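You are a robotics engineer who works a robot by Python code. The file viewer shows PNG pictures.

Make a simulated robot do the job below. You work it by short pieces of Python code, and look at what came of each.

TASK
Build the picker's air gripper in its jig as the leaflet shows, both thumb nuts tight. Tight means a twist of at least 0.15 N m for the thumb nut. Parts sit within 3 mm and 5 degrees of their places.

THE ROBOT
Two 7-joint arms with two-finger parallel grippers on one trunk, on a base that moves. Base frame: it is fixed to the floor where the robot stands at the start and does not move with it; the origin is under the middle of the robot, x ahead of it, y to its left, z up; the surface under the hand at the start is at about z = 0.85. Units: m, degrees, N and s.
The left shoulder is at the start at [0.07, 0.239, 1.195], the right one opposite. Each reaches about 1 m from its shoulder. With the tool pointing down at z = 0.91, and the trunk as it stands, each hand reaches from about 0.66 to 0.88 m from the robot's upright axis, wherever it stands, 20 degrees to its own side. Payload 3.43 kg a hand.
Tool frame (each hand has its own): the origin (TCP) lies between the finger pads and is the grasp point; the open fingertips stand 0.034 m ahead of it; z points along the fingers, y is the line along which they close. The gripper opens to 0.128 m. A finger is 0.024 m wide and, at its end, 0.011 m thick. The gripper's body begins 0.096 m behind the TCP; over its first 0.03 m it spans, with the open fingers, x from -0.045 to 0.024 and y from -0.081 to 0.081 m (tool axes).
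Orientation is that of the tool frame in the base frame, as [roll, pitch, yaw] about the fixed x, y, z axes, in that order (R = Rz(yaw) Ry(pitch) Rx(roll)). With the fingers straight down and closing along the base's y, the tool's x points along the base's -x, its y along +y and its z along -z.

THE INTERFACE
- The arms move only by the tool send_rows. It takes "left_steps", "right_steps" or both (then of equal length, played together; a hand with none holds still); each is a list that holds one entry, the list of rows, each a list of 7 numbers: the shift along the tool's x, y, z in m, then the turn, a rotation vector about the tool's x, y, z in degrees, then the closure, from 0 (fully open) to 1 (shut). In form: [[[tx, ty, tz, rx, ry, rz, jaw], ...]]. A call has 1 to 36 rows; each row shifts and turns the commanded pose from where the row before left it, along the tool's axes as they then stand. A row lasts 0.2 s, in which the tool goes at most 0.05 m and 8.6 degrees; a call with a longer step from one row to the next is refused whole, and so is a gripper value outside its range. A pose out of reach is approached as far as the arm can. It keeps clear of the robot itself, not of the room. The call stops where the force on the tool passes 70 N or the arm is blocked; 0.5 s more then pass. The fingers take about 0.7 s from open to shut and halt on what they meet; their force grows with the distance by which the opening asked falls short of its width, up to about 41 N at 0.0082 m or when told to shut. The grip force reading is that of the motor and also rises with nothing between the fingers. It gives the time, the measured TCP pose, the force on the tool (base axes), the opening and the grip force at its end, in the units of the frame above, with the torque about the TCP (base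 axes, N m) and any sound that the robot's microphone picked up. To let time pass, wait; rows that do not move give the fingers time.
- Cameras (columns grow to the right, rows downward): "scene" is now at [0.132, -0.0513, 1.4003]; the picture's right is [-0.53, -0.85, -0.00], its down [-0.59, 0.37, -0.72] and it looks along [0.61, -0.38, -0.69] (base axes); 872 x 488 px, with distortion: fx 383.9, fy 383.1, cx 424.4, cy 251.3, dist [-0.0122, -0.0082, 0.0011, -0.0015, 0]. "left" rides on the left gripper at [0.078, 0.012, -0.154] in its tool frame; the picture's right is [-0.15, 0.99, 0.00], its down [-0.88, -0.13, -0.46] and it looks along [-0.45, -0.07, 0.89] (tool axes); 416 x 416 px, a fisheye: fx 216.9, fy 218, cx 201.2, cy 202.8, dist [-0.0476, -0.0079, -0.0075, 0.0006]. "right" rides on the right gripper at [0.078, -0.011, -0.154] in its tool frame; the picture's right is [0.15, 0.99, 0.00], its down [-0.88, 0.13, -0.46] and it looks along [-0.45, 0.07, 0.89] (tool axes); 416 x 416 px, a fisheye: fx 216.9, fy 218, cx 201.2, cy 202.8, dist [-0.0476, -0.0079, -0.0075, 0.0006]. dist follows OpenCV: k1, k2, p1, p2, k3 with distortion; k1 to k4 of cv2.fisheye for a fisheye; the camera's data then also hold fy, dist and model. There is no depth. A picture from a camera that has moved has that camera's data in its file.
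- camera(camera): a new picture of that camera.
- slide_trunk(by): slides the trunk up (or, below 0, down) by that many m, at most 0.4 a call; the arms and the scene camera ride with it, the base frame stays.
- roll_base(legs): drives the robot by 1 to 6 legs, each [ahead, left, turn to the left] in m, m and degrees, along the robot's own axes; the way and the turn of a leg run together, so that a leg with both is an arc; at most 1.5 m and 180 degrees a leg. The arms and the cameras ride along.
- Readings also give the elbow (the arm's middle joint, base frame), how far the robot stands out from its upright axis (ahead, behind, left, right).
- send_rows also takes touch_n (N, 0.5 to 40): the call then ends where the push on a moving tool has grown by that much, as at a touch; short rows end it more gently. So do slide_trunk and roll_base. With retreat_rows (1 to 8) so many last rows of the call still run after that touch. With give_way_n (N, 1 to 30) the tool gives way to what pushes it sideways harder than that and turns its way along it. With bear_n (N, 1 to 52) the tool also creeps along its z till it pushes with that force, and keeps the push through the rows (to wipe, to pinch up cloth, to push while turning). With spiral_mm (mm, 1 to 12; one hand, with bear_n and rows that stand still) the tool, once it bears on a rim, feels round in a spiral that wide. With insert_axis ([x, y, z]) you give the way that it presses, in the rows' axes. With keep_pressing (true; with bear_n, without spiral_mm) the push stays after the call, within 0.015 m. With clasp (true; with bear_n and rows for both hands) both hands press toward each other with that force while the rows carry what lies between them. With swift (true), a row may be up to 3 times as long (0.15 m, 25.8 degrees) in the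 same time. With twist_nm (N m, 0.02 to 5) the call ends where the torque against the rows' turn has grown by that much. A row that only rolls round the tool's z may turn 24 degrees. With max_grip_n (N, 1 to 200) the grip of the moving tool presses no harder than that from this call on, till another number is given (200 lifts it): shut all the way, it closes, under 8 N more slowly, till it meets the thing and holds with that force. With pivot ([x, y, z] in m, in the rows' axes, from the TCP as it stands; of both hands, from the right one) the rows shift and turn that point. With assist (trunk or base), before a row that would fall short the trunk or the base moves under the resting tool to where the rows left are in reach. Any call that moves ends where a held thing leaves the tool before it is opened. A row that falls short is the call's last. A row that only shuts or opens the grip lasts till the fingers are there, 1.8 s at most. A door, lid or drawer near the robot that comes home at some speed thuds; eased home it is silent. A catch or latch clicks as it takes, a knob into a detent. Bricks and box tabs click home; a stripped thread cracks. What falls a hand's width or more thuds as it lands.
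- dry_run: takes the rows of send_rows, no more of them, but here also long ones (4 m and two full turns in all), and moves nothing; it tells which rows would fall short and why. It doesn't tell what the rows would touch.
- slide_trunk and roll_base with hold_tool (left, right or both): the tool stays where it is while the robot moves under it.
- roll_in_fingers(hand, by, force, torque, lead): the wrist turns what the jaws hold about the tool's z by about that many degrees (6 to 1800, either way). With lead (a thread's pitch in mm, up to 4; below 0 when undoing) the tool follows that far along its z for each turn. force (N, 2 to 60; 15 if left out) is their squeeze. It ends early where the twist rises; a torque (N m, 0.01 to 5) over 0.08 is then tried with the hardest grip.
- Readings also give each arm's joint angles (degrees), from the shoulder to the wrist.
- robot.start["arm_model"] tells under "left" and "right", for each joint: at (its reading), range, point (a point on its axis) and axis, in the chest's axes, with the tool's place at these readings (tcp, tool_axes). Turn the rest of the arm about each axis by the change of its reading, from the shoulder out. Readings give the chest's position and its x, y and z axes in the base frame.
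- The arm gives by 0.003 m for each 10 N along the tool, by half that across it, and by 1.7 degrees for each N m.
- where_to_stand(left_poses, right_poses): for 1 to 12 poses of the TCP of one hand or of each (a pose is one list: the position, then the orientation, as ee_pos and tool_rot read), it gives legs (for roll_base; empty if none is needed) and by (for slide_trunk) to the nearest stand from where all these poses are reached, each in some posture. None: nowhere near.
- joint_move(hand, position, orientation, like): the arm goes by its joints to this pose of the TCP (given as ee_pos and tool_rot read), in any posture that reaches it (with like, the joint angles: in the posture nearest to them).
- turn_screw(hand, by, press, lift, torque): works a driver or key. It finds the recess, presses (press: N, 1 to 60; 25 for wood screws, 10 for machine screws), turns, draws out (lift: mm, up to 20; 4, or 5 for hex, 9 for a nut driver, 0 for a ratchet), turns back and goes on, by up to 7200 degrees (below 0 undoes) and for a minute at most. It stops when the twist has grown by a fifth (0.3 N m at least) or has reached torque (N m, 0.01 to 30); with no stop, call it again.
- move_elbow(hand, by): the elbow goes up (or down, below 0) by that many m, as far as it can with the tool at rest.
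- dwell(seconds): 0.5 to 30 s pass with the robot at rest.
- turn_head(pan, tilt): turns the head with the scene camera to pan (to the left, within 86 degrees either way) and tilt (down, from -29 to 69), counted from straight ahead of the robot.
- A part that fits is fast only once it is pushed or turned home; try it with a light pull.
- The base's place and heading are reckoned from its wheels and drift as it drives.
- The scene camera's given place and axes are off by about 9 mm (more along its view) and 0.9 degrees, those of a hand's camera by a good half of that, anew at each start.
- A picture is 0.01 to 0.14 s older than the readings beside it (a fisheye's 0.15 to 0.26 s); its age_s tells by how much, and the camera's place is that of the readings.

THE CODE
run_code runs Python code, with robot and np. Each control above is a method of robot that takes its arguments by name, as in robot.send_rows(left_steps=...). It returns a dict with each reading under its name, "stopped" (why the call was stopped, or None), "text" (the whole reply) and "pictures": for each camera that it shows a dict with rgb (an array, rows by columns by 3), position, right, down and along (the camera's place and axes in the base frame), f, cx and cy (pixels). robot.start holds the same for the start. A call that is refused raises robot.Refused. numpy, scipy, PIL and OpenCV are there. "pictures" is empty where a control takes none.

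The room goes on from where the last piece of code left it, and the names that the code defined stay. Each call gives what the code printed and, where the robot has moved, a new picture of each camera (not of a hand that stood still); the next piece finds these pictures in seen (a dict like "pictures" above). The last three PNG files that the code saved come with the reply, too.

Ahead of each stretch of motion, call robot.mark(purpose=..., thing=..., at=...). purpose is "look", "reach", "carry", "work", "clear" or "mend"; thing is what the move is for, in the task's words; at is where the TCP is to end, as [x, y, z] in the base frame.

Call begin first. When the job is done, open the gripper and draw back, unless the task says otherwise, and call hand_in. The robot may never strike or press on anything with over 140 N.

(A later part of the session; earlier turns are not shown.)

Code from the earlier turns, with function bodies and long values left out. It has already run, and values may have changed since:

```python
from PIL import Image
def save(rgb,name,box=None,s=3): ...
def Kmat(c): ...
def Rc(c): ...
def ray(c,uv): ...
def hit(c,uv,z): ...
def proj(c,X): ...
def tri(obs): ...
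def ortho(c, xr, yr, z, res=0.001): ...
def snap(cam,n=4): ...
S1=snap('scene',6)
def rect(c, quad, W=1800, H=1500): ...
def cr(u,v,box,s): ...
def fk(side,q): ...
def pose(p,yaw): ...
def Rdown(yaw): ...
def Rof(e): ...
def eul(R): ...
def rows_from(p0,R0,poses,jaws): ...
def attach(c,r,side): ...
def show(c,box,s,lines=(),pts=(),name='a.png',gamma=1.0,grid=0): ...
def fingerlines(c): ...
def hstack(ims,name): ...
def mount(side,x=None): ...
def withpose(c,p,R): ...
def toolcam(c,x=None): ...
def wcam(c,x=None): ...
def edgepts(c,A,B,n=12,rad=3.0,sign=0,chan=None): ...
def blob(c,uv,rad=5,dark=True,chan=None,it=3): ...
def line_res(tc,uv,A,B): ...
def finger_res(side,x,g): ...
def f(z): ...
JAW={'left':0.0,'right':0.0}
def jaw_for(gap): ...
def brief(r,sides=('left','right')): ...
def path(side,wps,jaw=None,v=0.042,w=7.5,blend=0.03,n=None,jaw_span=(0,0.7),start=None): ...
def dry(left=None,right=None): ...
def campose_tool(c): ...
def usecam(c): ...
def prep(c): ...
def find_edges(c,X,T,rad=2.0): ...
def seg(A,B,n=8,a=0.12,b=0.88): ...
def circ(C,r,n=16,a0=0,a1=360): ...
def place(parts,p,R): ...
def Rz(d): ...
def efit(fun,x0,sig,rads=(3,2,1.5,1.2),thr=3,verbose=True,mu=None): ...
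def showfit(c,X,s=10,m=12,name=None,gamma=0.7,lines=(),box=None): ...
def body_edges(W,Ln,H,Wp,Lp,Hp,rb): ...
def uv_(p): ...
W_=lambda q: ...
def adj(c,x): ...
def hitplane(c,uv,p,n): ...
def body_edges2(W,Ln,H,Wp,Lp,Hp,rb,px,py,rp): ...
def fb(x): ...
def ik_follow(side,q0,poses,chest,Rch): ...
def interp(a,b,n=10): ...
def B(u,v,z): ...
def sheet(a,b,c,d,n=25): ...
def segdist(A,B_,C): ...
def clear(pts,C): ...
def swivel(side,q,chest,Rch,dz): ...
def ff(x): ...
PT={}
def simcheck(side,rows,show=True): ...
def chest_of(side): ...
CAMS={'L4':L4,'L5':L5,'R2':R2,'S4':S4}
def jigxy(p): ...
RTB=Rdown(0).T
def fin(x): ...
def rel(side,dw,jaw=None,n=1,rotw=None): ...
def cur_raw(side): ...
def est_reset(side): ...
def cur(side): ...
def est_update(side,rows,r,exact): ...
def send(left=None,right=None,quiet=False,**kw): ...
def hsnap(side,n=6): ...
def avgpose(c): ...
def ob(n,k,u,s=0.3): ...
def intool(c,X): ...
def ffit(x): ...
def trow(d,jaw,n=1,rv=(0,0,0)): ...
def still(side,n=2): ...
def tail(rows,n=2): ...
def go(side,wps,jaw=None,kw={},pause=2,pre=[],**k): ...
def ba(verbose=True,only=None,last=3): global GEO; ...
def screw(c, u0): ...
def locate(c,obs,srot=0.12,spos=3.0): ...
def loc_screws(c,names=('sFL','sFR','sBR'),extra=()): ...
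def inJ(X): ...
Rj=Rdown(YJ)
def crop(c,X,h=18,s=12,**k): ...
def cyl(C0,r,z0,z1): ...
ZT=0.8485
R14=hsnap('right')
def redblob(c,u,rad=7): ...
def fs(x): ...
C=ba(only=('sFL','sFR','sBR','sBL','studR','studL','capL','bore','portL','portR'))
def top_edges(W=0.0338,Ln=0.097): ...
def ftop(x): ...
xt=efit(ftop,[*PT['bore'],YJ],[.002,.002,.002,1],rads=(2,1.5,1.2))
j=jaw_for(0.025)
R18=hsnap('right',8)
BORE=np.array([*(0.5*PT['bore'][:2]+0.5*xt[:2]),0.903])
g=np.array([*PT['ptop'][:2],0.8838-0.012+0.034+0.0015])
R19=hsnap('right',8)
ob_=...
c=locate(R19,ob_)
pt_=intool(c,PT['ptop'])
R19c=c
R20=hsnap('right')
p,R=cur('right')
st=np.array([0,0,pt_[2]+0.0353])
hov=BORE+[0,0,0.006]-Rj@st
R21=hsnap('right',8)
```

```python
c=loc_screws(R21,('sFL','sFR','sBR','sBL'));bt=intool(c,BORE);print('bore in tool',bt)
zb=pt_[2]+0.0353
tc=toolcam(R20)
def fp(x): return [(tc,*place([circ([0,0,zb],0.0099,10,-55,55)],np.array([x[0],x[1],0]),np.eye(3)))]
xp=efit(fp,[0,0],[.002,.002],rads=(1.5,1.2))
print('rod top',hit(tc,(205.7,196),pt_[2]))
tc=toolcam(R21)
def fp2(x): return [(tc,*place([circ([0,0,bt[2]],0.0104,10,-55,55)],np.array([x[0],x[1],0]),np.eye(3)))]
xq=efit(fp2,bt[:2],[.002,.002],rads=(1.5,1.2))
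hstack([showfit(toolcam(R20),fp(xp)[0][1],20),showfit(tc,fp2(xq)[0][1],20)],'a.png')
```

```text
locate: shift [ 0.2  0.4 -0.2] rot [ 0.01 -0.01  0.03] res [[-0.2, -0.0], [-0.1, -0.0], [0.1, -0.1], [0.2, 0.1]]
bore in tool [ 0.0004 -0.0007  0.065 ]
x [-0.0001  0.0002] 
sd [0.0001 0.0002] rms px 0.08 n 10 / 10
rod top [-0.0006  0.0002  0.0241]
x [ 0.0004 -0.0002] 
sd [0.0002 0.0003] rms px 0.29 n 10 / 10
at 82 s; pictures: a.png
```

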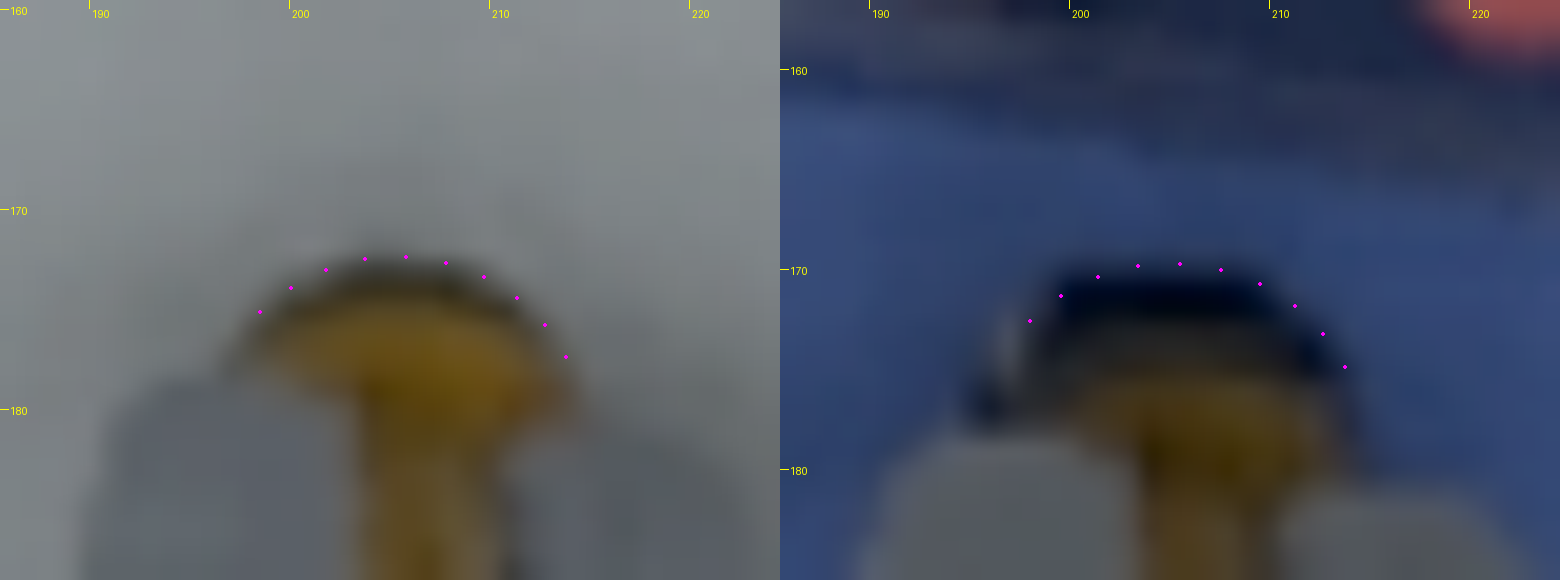

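```python
z0=cur('right')[0][2]
r=send(right=trow([0.0005,-0.0007,0.002],1.0)+trow([0,0,0.027],1.0,9),touch_n=4)
print('sunk',z0-cur('right')[0][2])
R22=hsnap('right',8);c=loc_screws(R22,('sFL','sFR','sBR','sBL'));print('bore in tool',intool(c,BORE),'piston bottom',zb)
show(R22,(160,150,250,220),14,name='a.png',grid=10,gamma=0.7)
```

```text
t 84.5 stopped stopped in row 10 (right hand): the force on the tool changed by as much as was asked; the commanded pose now lies on the row's line, as far along as the tool got
right p [0.4698, -0.5944, 0.9441] rot [179.9, 0.2, -169.9] F [-0.3, 0.3, -0.6] T [-0.05, -0.06, 0.0] gap 0.0065 gf 32.9 
   q [80.4, 17.0, -108.6, 105.5, 74.3, -72.2, 91.1] elbow [0.4936, -0.9129, 1.295]
  >> right joints allow a turn about the tool's z of: [100.0, -260.0]
  >> stopped in row 10 (right hand): the force on the tool changed by as much as was asked; the commanded pose now lies on the row's line, as far along as the tool got
   est right [ 0.3724 -0.6595  0.9443] [ 179.9167    0.1151 -169.8509]
sunk 0.023866917304863122
   locate: shift [-0.4 -1.2  0.3] rot [ 0.02 -0.02 -0.05] res [[-0.1, -0.1], [0.1, -0.1], [-0.0, -0.0], [-0.0, 0.3]]
bore in tool [0.0004 0.0003 0.0416] piston bottom 0.05942612536178569
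at 85 s; pictures: scene, right, a.png
```

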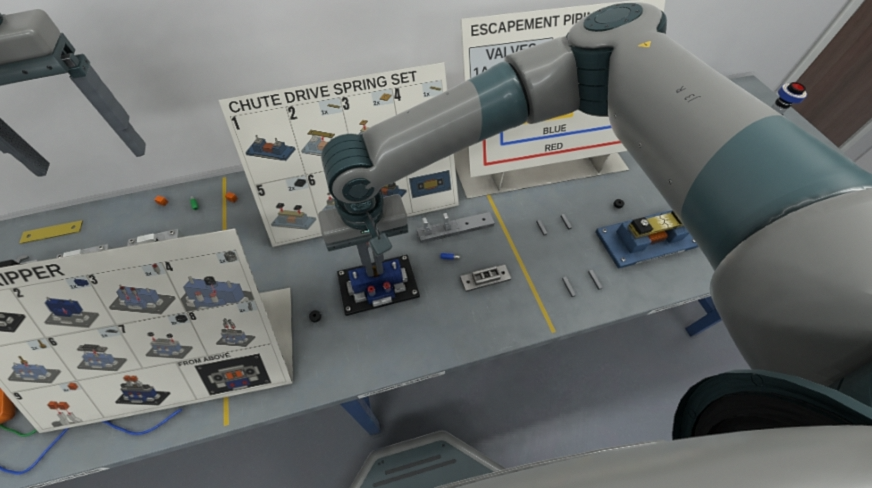

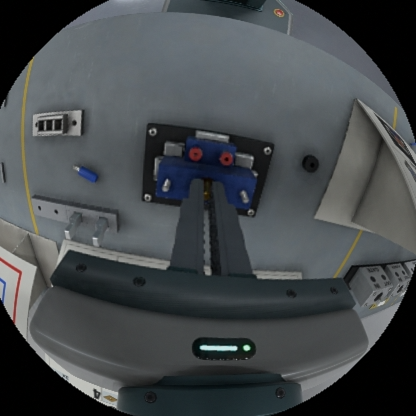

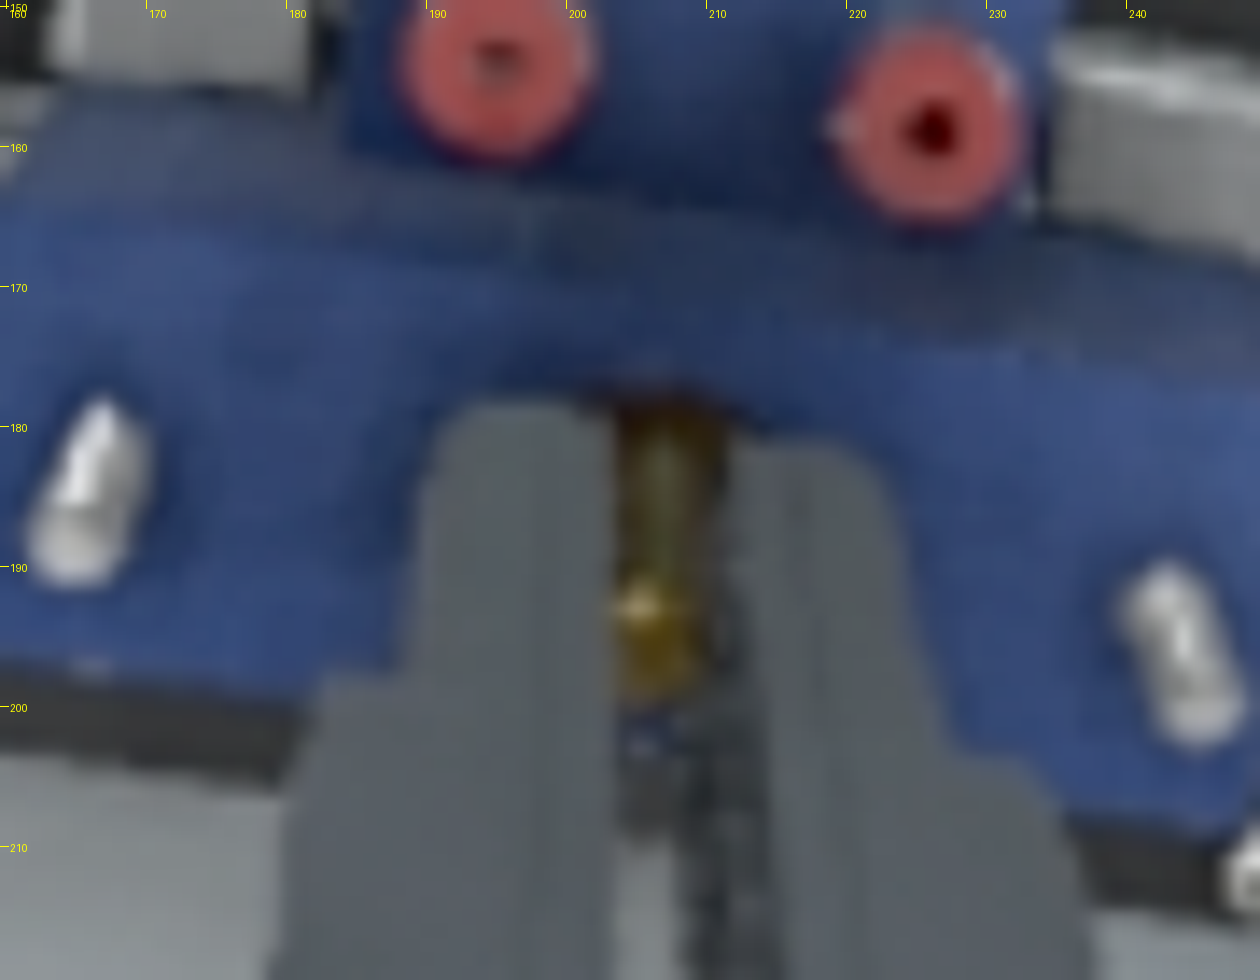

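```python
R14c=locate(R14,[(PT['chR'],blob(R14,proj(R14,PT['chR'])+[1.5,0],6),0.3),(PT['spring'],(207.6,195.6),0.6),(B(0.4711,-1.0404,0.8562),(144,253.5),1.0),(PT['sBR'],blob(R14,proj(R14,PT['sBR']),4,False),0.6),(PT['sFR'],blob(R14,proj(R14,PT['sFR']),4,False),0.6)])
cc=(PT['chL']+PT['chR'])/2;d=PT['chL']-PT['chR'];YC=np.degrees(np.arctan2(d[1],d[0]))-90;print(uv_(cc),YC,np.linalg.norm(d))
def boxl(w,l,z0,z1,y0=0):
    q=lambda z:[[-w,y0-l,z],[w,y0-l,z],[w,y0+l,z],[-w,y0+l,z],[-w,y0-l,z]]
    return [q(z0),q(z1)]+[[a,b] for a,b in zip(q(z0)[:4],q(z1)[:4])]
def tr(L,p,R): return [np.array(l)@R.T+p for l in L]
zc=cc[2];L=tr(boxl(0.017,0.0485,ZT-zc,0)+boxl(0.0125,0.027,0,0.010),cc,Rz(YC))
hstack([crop(c,cc,52,8,lines=L) for c in(C['R5'],R14c)],'a.png')
hstack([crop(c,cc,52,8) for c in(C['R5'],R14c)],'b.png')
hstack([crop(C['S4'],cc,32,13,lines=L),crop(C['R16'],cc,32,13,lines=L)],'c.png')
```

```text
locate: shift [ 0.4 -1.2 -1.4] rot [ 0.01 -0.   -0.01] res [[0.0, 0.1], [-0.4, -1.2], [1.3, 0.7], [0.1, -0.0], [-0.0, 0.2]]
[ 0.3291 -0.8753  0.8551] 10.01725028832601 0.07569965036142551
at 85 s; pictures: a.png, b.png, c.png
```

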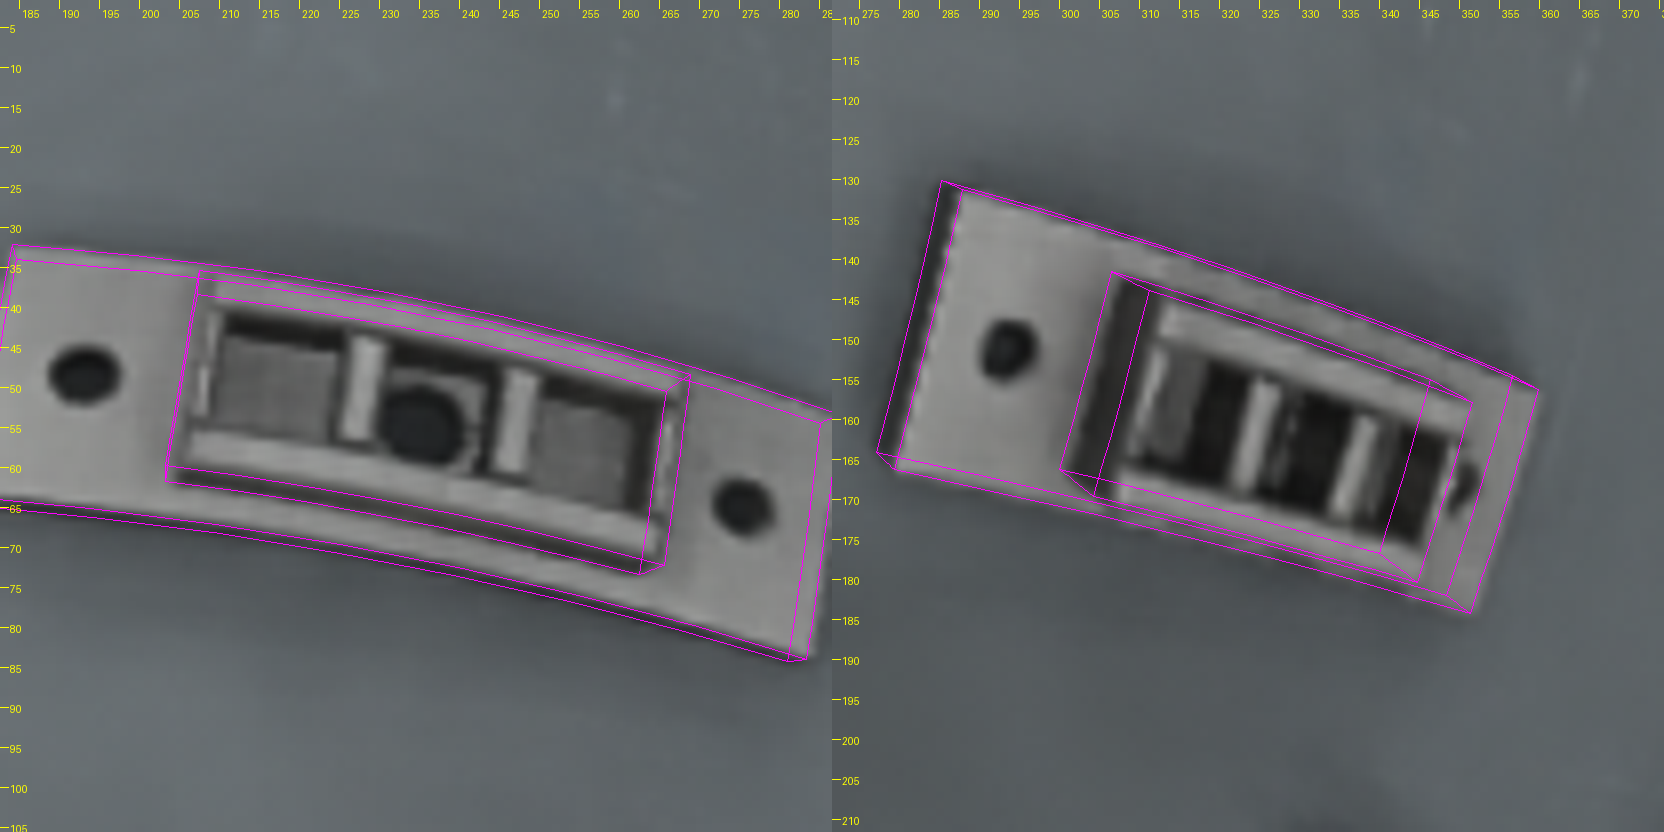

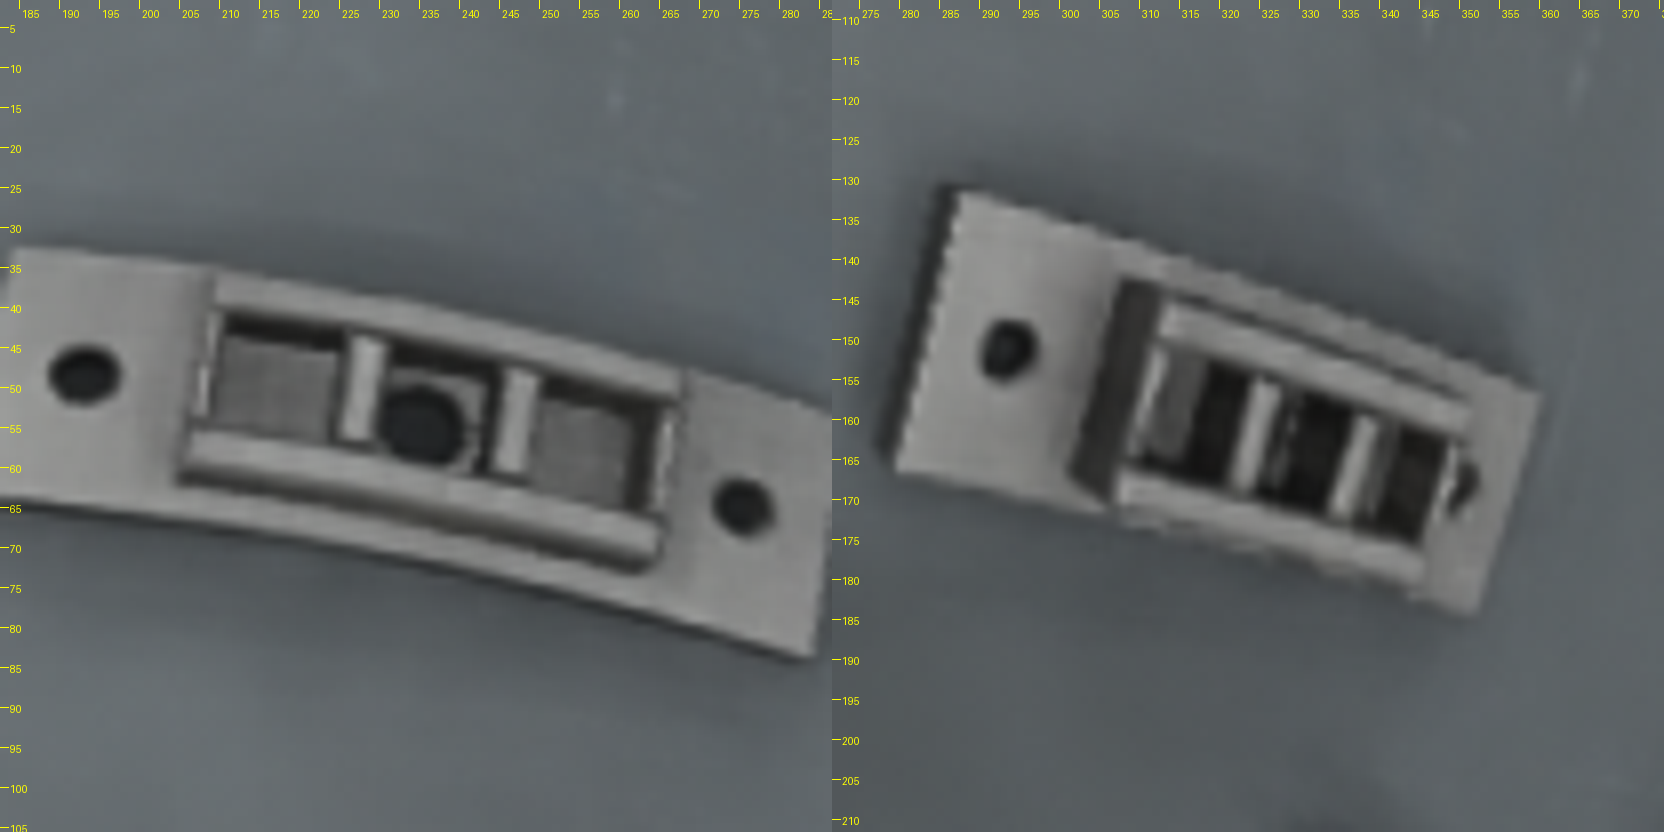

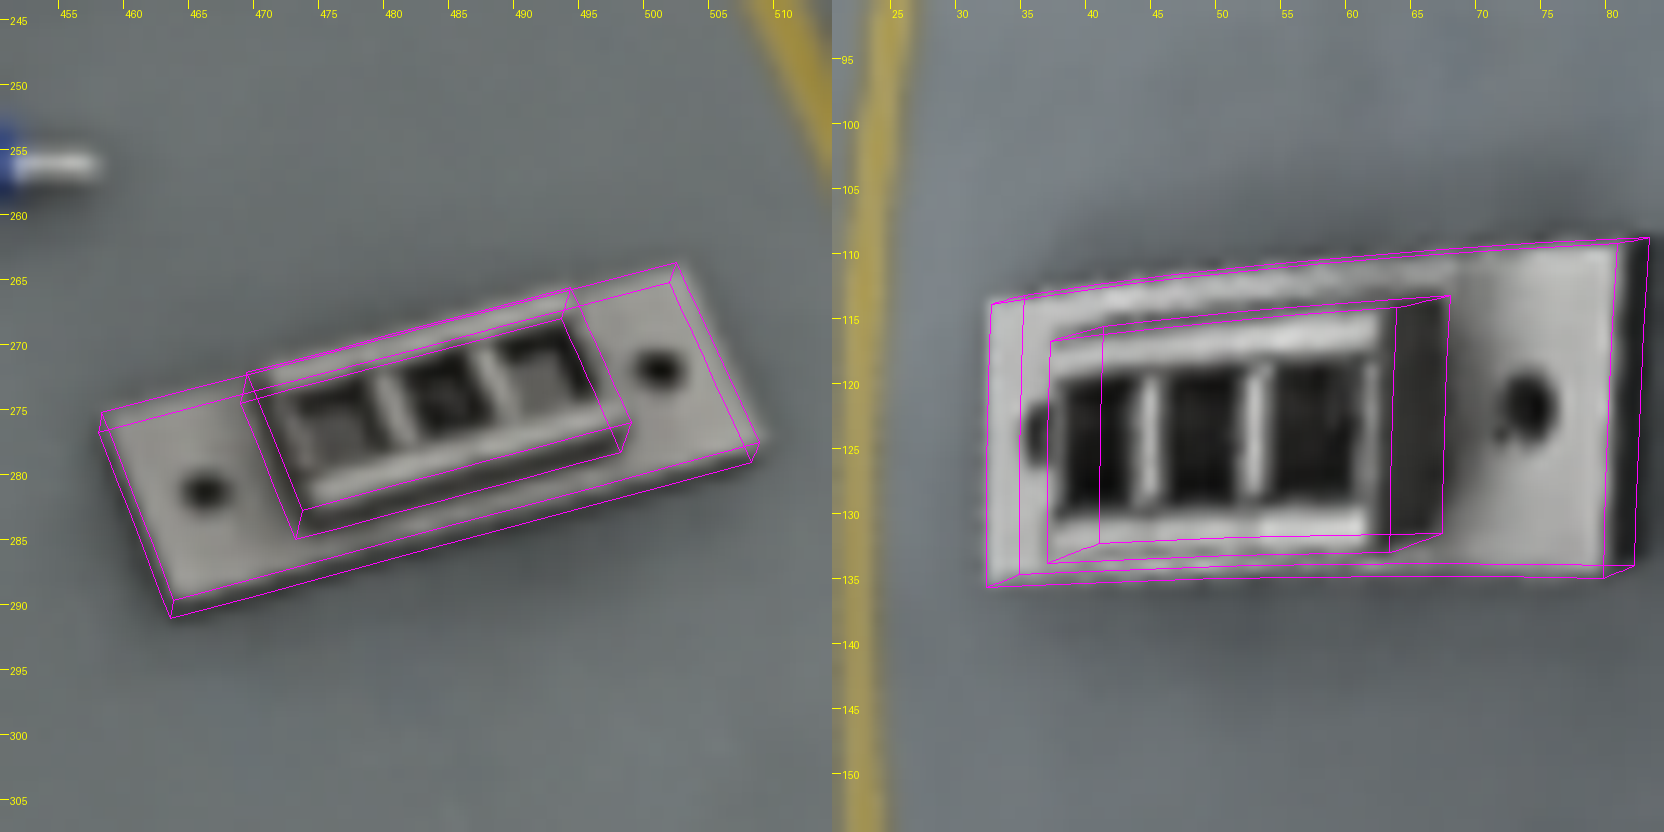

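```python
R22c=c
n1=B(0.333,-0.531,0.854);n2=B(0.429,-1.238,0.854)
hstack([crop(c,n1,16,13,gamma=0.5) for c in(C['L5'],C['L7'],C['R16'],C['R3'])],'a.png')
hstack([crop(c,n2,16,13,gamma=0.5) for c in(R19c,R14c,C['R3'],C['S4'])],'b.png')
im=rect(S1,[(187,198),(526,15.5),(559.5,218),(347,396)],3600,2800)
hstack([Image.fromarray((255*(im/255)**0.6).astype(np.uint8)).crop(b) for b in((1200,1950,2000,2750),(2850,1080,3550,1900))],'c.png')
```

```text
at 85 s; pictures: a.png, b.png, c.png
```

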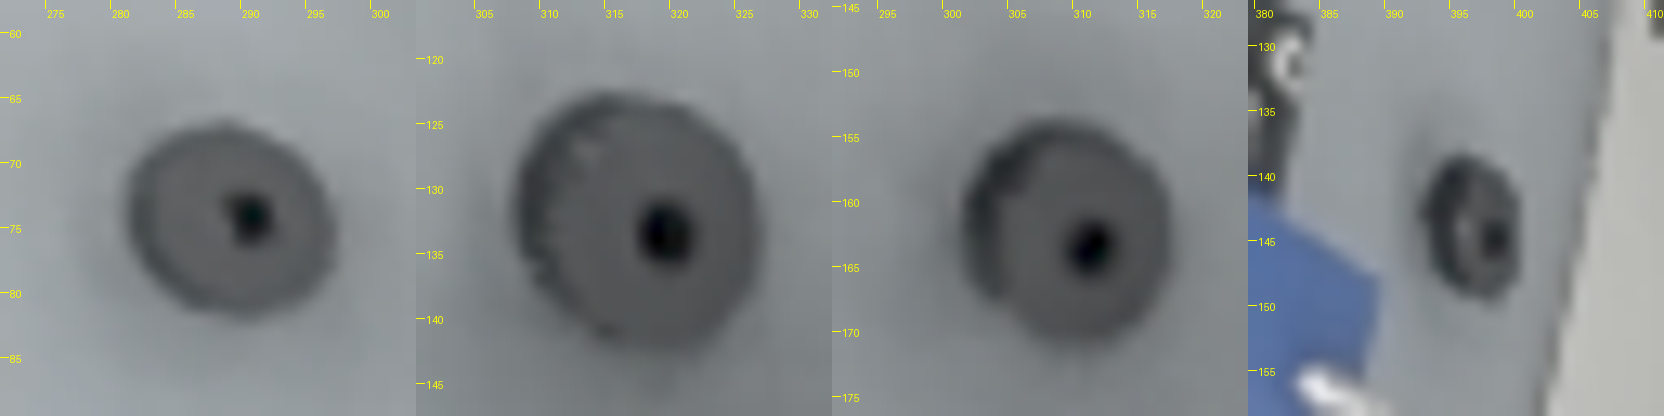

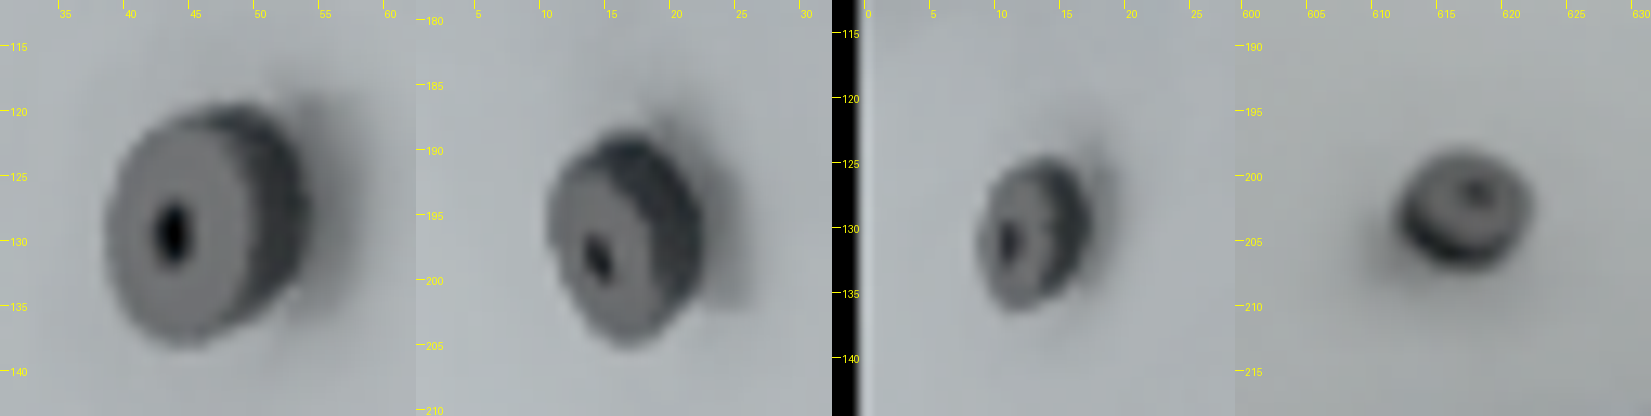

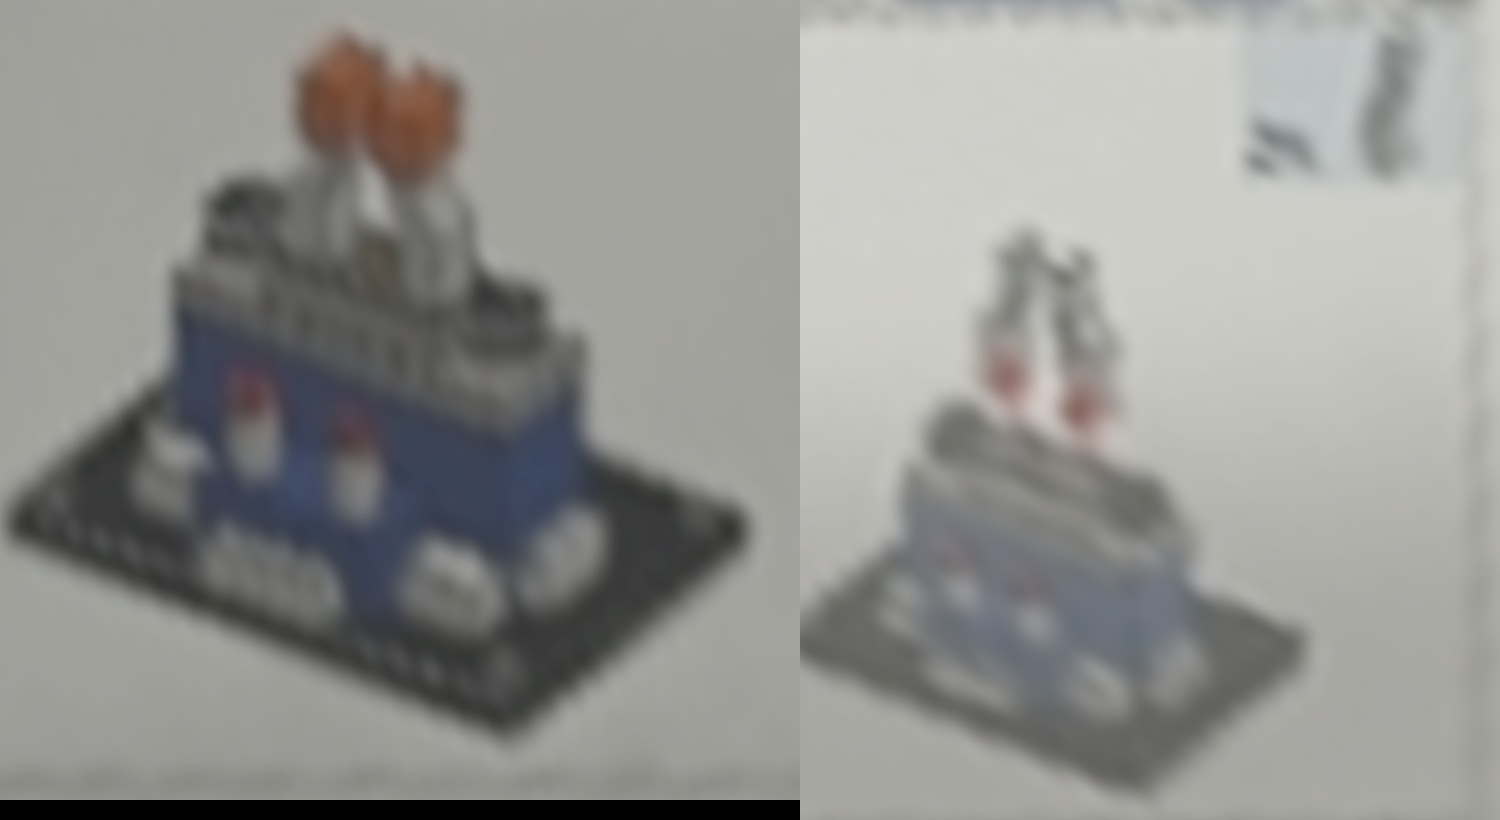

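```python
X1,e=tri([(C['L5'],(290.8,74.1)),(C['L7'],(319.6,133.5)),(C['R16'],(311.3,163.5)),(C['R3'],(398.4,144.9))]);print(uv_(X1),e)
X2,e=tri([(R19c,(43.9,129.6)),(R14c,(14.6,198.4)),(C['R3'],(11.1,131.2)),(C['S4'],(618,201.3))]);print(uv_(X2),e)
PT['nut1']=X1;PT['nut2']=X2
hstack([crop(c,n1,16,13,gamma=0.5,lines=cyl(X1,0.011,ZT+0.001,X1[2]-0.002)) for c in(C['L5'],C['L7'],C['R16'],C['R3'])],'a.png')
hstack([crop(c,n2,16,13,gamma=0.5,lines=cyl(X2,0.011,ZT,X2[2]-0.002)) for c in(R19c,R14c,C['R3'],C['S4'])],'b.png')
```

```text
[ 0.333  -0.5316  0.8619] [array([-0.2,  0.2]), array([ 0.6, -0. ]), array([-0.3, -0.2]), array([ 0. , -0.1])]
[ 0.4299 -1.2392  0.8603] [array([0.3, 0.4]), array([-0.2, -0. ]), array([ 0. , -0.2]), array([ 0.1, -0. ])]
at 85 s; pictures: a.png, b.png
```

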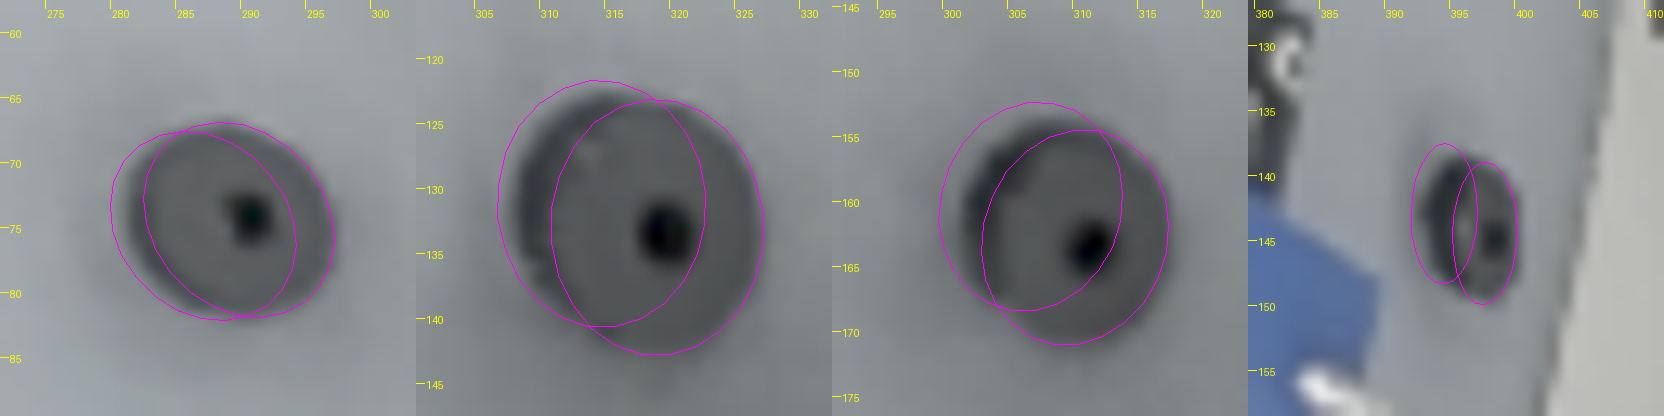

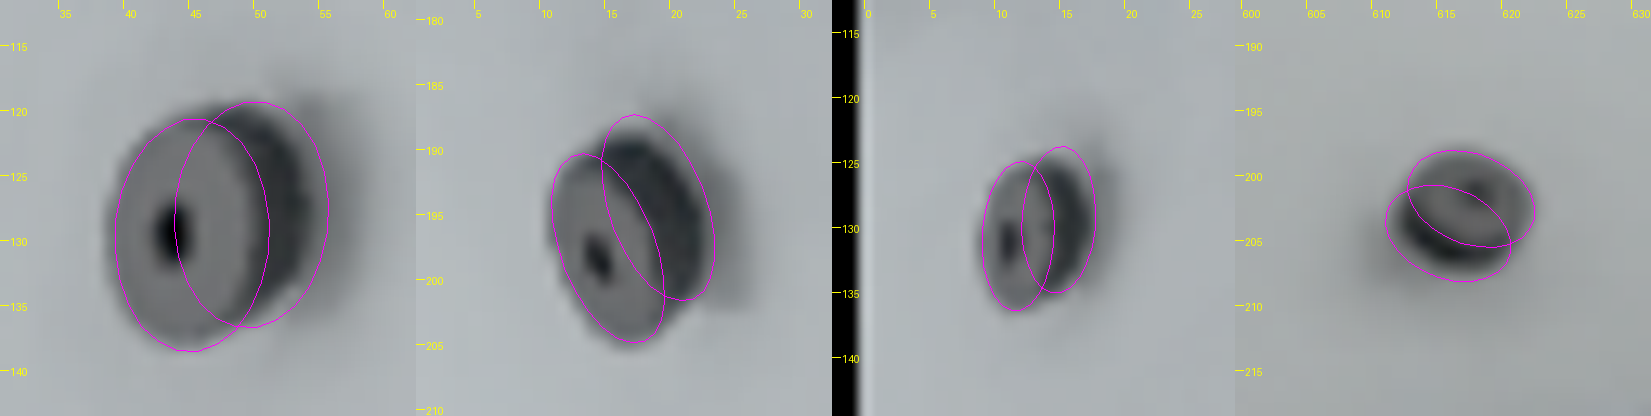

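```python
p,R=cur('right')
g=np.array([*cc[:2],ZT+0.0055+0.034])
robot.mark(purpose='reach',thing='cover',at=[float(x) for x in g-[0,0,0.004]])
j=jaw_for(0.018);JAW['right']=j
r=go('right',[(p+[0,0,0.04],R),(g+[0,0,0.075],Rdown(YC)),(g,Rdown(YC))],pre=[[0,0,0,0,0,0,j]],jaw=jaw_for(0.114),jaw_span=(0.25,0.7),blend=0.03,v=0.04,pause=3)
R23=hsnap('right',8)
show(R23,(130,150,280,230),11,name='a.png',grid=10,gamma=0.8,pts=[PT['chL'],PT['chR']])
show(R23,(310,170,416,280),11,name='b.png',grid=10,gamma=0.7)
```

```text
t 87.9 stopped None
right p [0.4592, -0.816, 0.8888] rot [-179.8, -0.1, -170.0] F [-0.5, 0.5, -0.6] T [0.02, 0.0, 0.0] gap 0.1136 gf 0.1 
   q [76.0, 44.9, -115.4, 117.2, 62.7, -64.6, 79.7] elbow [0.424, -1.115, 1.2865]
  >> right joints allow a turn about the tool's z of: [100.0, -260.0]
   reading-expected mm [-1.4 -2.   0.7] deg [-0.17  0.15 -0.06]
   est right [ 0.3285 -0.8763  0.8884] [-179.9127   -0.0739 -170.0146]
at 88 s; pictures: scene, right, a.png, b.png
```

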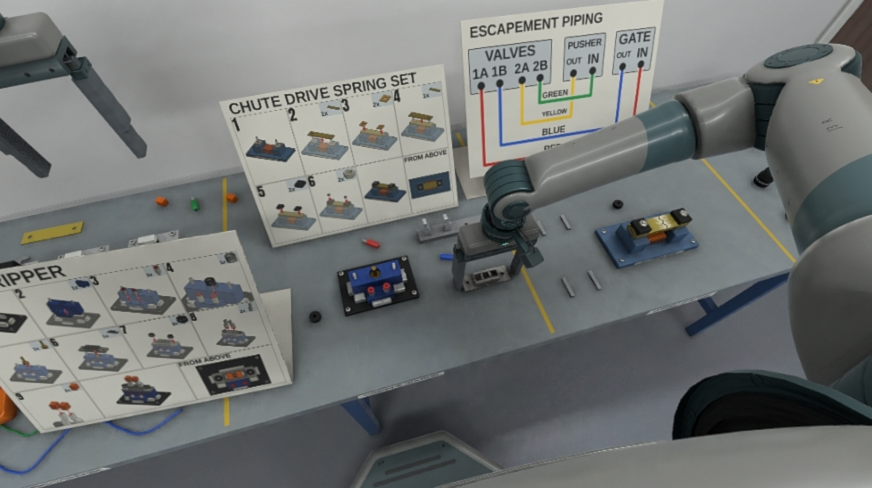

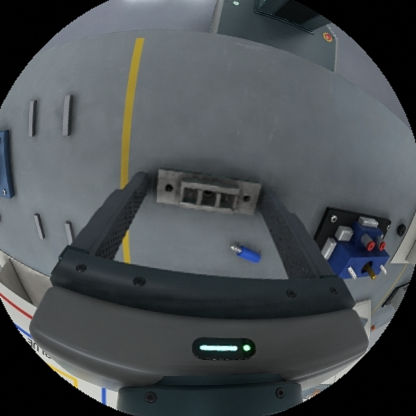

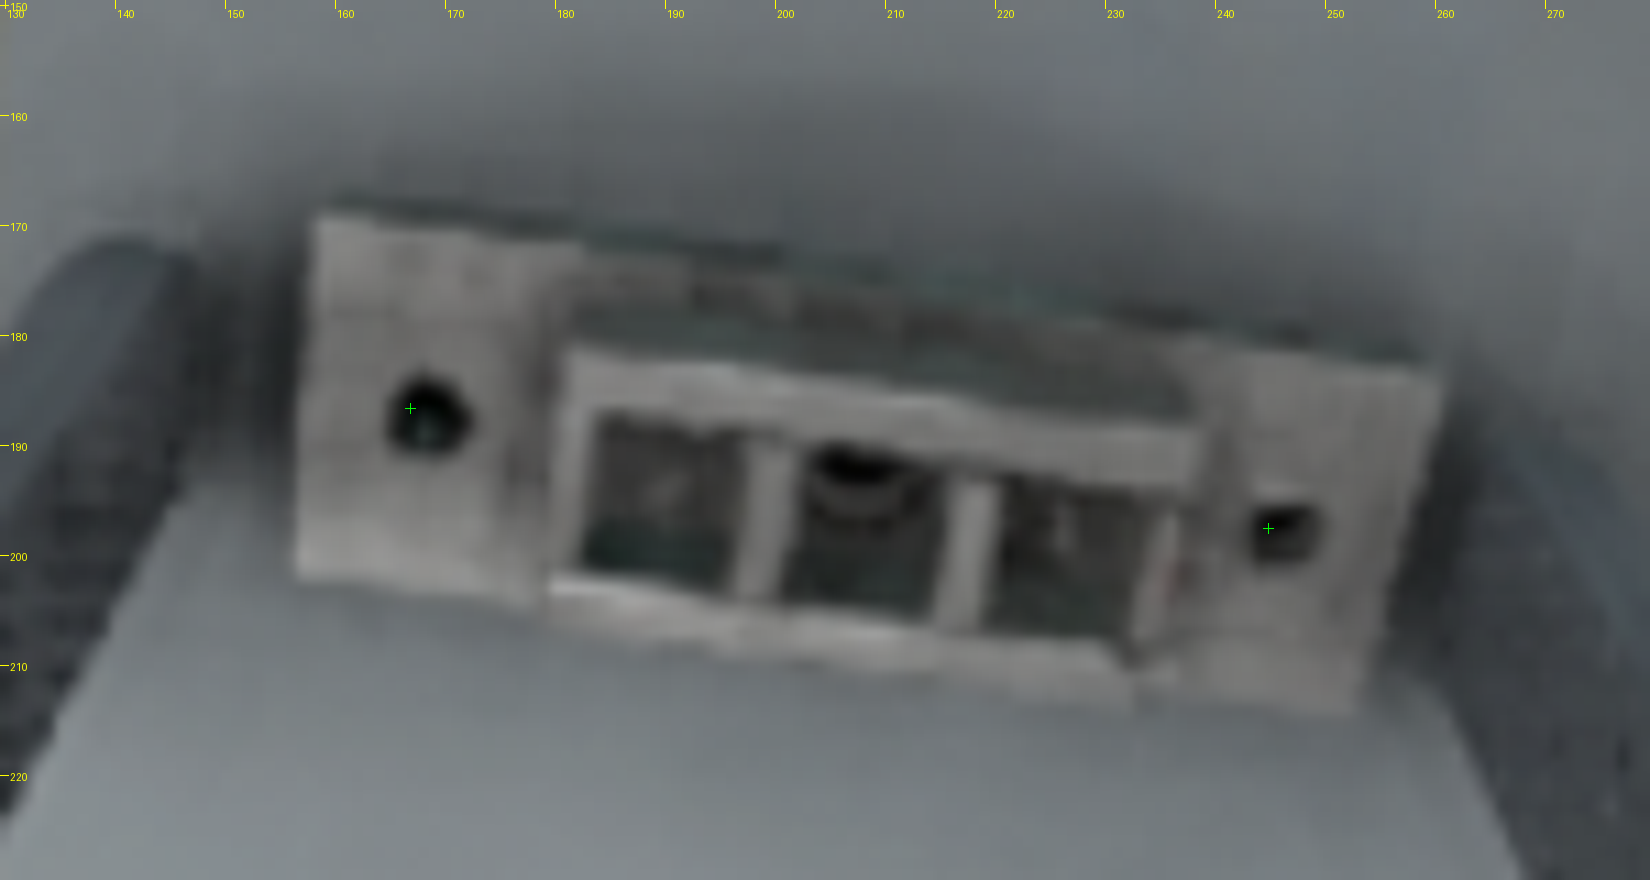

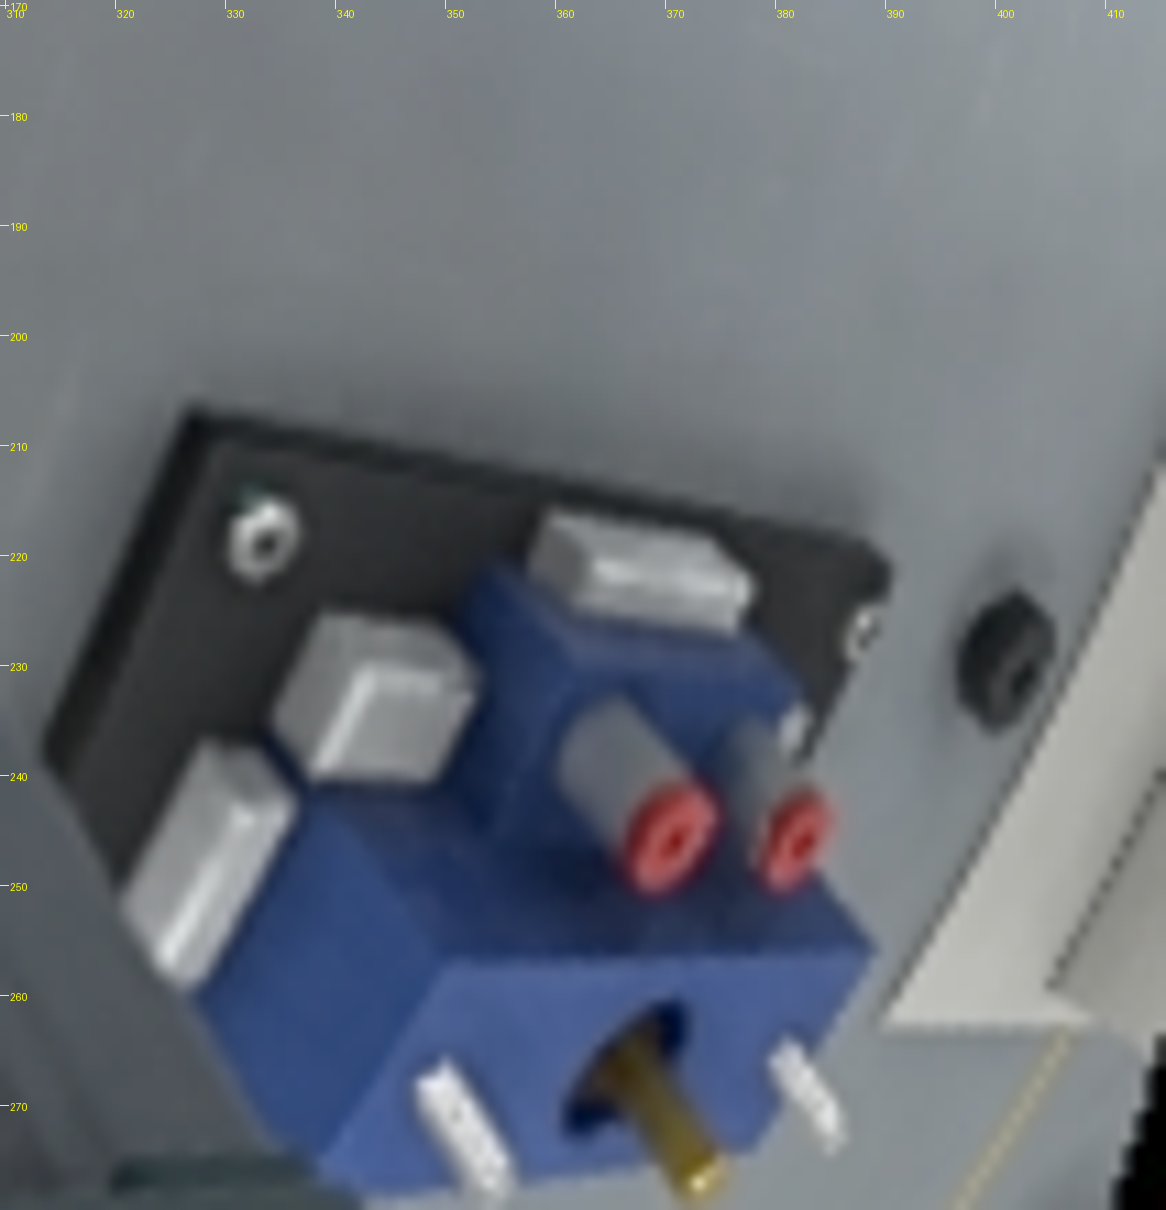

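```python
CAMS['R23']=R23
ob('chR','R23',(168.5,187.5),0.35);ob('chL','R23',(246.2,198),0.45);ob('sFR','R23',(333.6,218.5),.35);ob('capR','R23',(370.7,245.8));ob('capL','R23',(382.1,245.7));ob('nut1','R23',(402.3,230.8),.4)
ob('studR','R23',(354.4,276.8),.6);ob('studL','R23',(385.3,272.5),.6)
for k,u in(('L5',(290.8,74.1)),('L7',(319.6,133.5)),('R16',(311.3,163.5)),('R3',(398.4,144.9))):ob('nut1',k,u,.4)
C=ba(only=('chL','chR','capL','capR','nut1','studL','studR'),last=1);c=C['R23']
def cover_edges(L=0.098,W=0.034,bl=0.0263,bw=0.0123,bh=0.011,full=True):
    w,l=W/2,L/2
    E=[seg([-w,-l,0],[-w,-0.028,0],6),seg([-w,l,0],[-w,0.028,0],6),seg([w,-l,0],[w,-0.029,0],6),seg([w,l,0],[w,0.029,0],6),seg([-w,-l,0],[w,-l,0],8),seg([-w,l,0],[w,l,0],8),circ([0,0.038,0],0.0037,8),circ([0,-0.038,0],0.0037,8)]
    if full:E+=[seg([-bw,-bl,bh],[-bw,bl,bh],10),seg([bw,-bl,bh],[bw,bl,bh],10)]
    return E
tc=toolcam(R23);c0=intool(c,(PT['chL']+PT['chR'])/2);print('cover top in tool by points',c0)
def fc(x): return [(tc,*place(cover_edges(x[4],x[5],bw=x[6],bh=x[7]),x[:3],Rz(x[3])@RTB))]
xc=efit(fc,[*c0,0,0.098,0.034,0.0123,0.011],[.002,.002,.001,1,.002,.001,.001,.002],rads=(2,1.5,1.2))
showfit(tc,fc(xc)[0][1],12,name='a.png')
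```

```text
L [-0.4681 -2.9112  0.025   0.3856 -0.6193  0.0223] R [ 3.9616 -4.2203  0.1716  0.3535  0.1262 -0.1523]
sd [0.48 0.27 0.98 0.07 0.12 0.09 0.49 0.3  0.98 0.08 0.12 0.09]
R23 [ 0.13 -1.2   0.04  0.02  0.02 -0.11]
chL [ 0.3284 -0.8372  0.8553] [0.6 0.5 1.3] res {'S4': 0.2, 'L4': 0.2, 'R2': 0.1, 'L5': 0.3, 'L6': 0.1, 'R3': 0.1, 'R4': 0.0, 'R5': 0.1, 'R7': 0.4, 'R23': 0.1}
chR [ 0.3299 -0.9127  0.8559] [0.7 0.6 1.4] res {'S4': 0.4, 'L4': 0.3, 'R2': 0.1, 'R3': 0.3, 'R4': 0.0, 'R5': 0.1, 'R23': 0.1}
capL [ 0.3413 -0.6457  0.898 ] [0.6 0.6 1.4] res {'R12': 0.1, 'R16': 0.0, 'R23': 0.2}
capR [ 0.3414 -0.6759  0.8986] [0.6 0.5 1.4] res {'R16': 0.1, 'R23': 0.1}
studR [ 0.3732 -0.6982  0.9177] [0.7 0.5 1.3] res {'R16': 0.4, 'L7': 0.3, 'R3': 0.4, 'R7': 0.4, 'R23': 0.5}
studL [ 0.3722 -0.6223  0.9176] [0.8 0.7 1.7] res {'R16': 0.2, 'L7': 0.3, 'R3': 0.3, 'R23': 0.5}
nut1 [ 0.3329 -0.5314  0.8618] [0.7 1.1 1.8] res {'R23': 0.1, 'L5': 0.2, 'L7': 0.4, 'R16': 0.2, 'R3': 0.1}
cover top in tool by points [-0.0008  0.0026  0.0328]
x [-0.0015  0.0027  0.0339 -0.0818  0.0982  0.034   0.0126  0.0106] 
sd [0.0003 0.0001 0.0007 0.1064 0.0004 0.0002 0.0001 0.0003] rms px 0.33 n 76 / 76
at 88 s; pictures: a.png
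```

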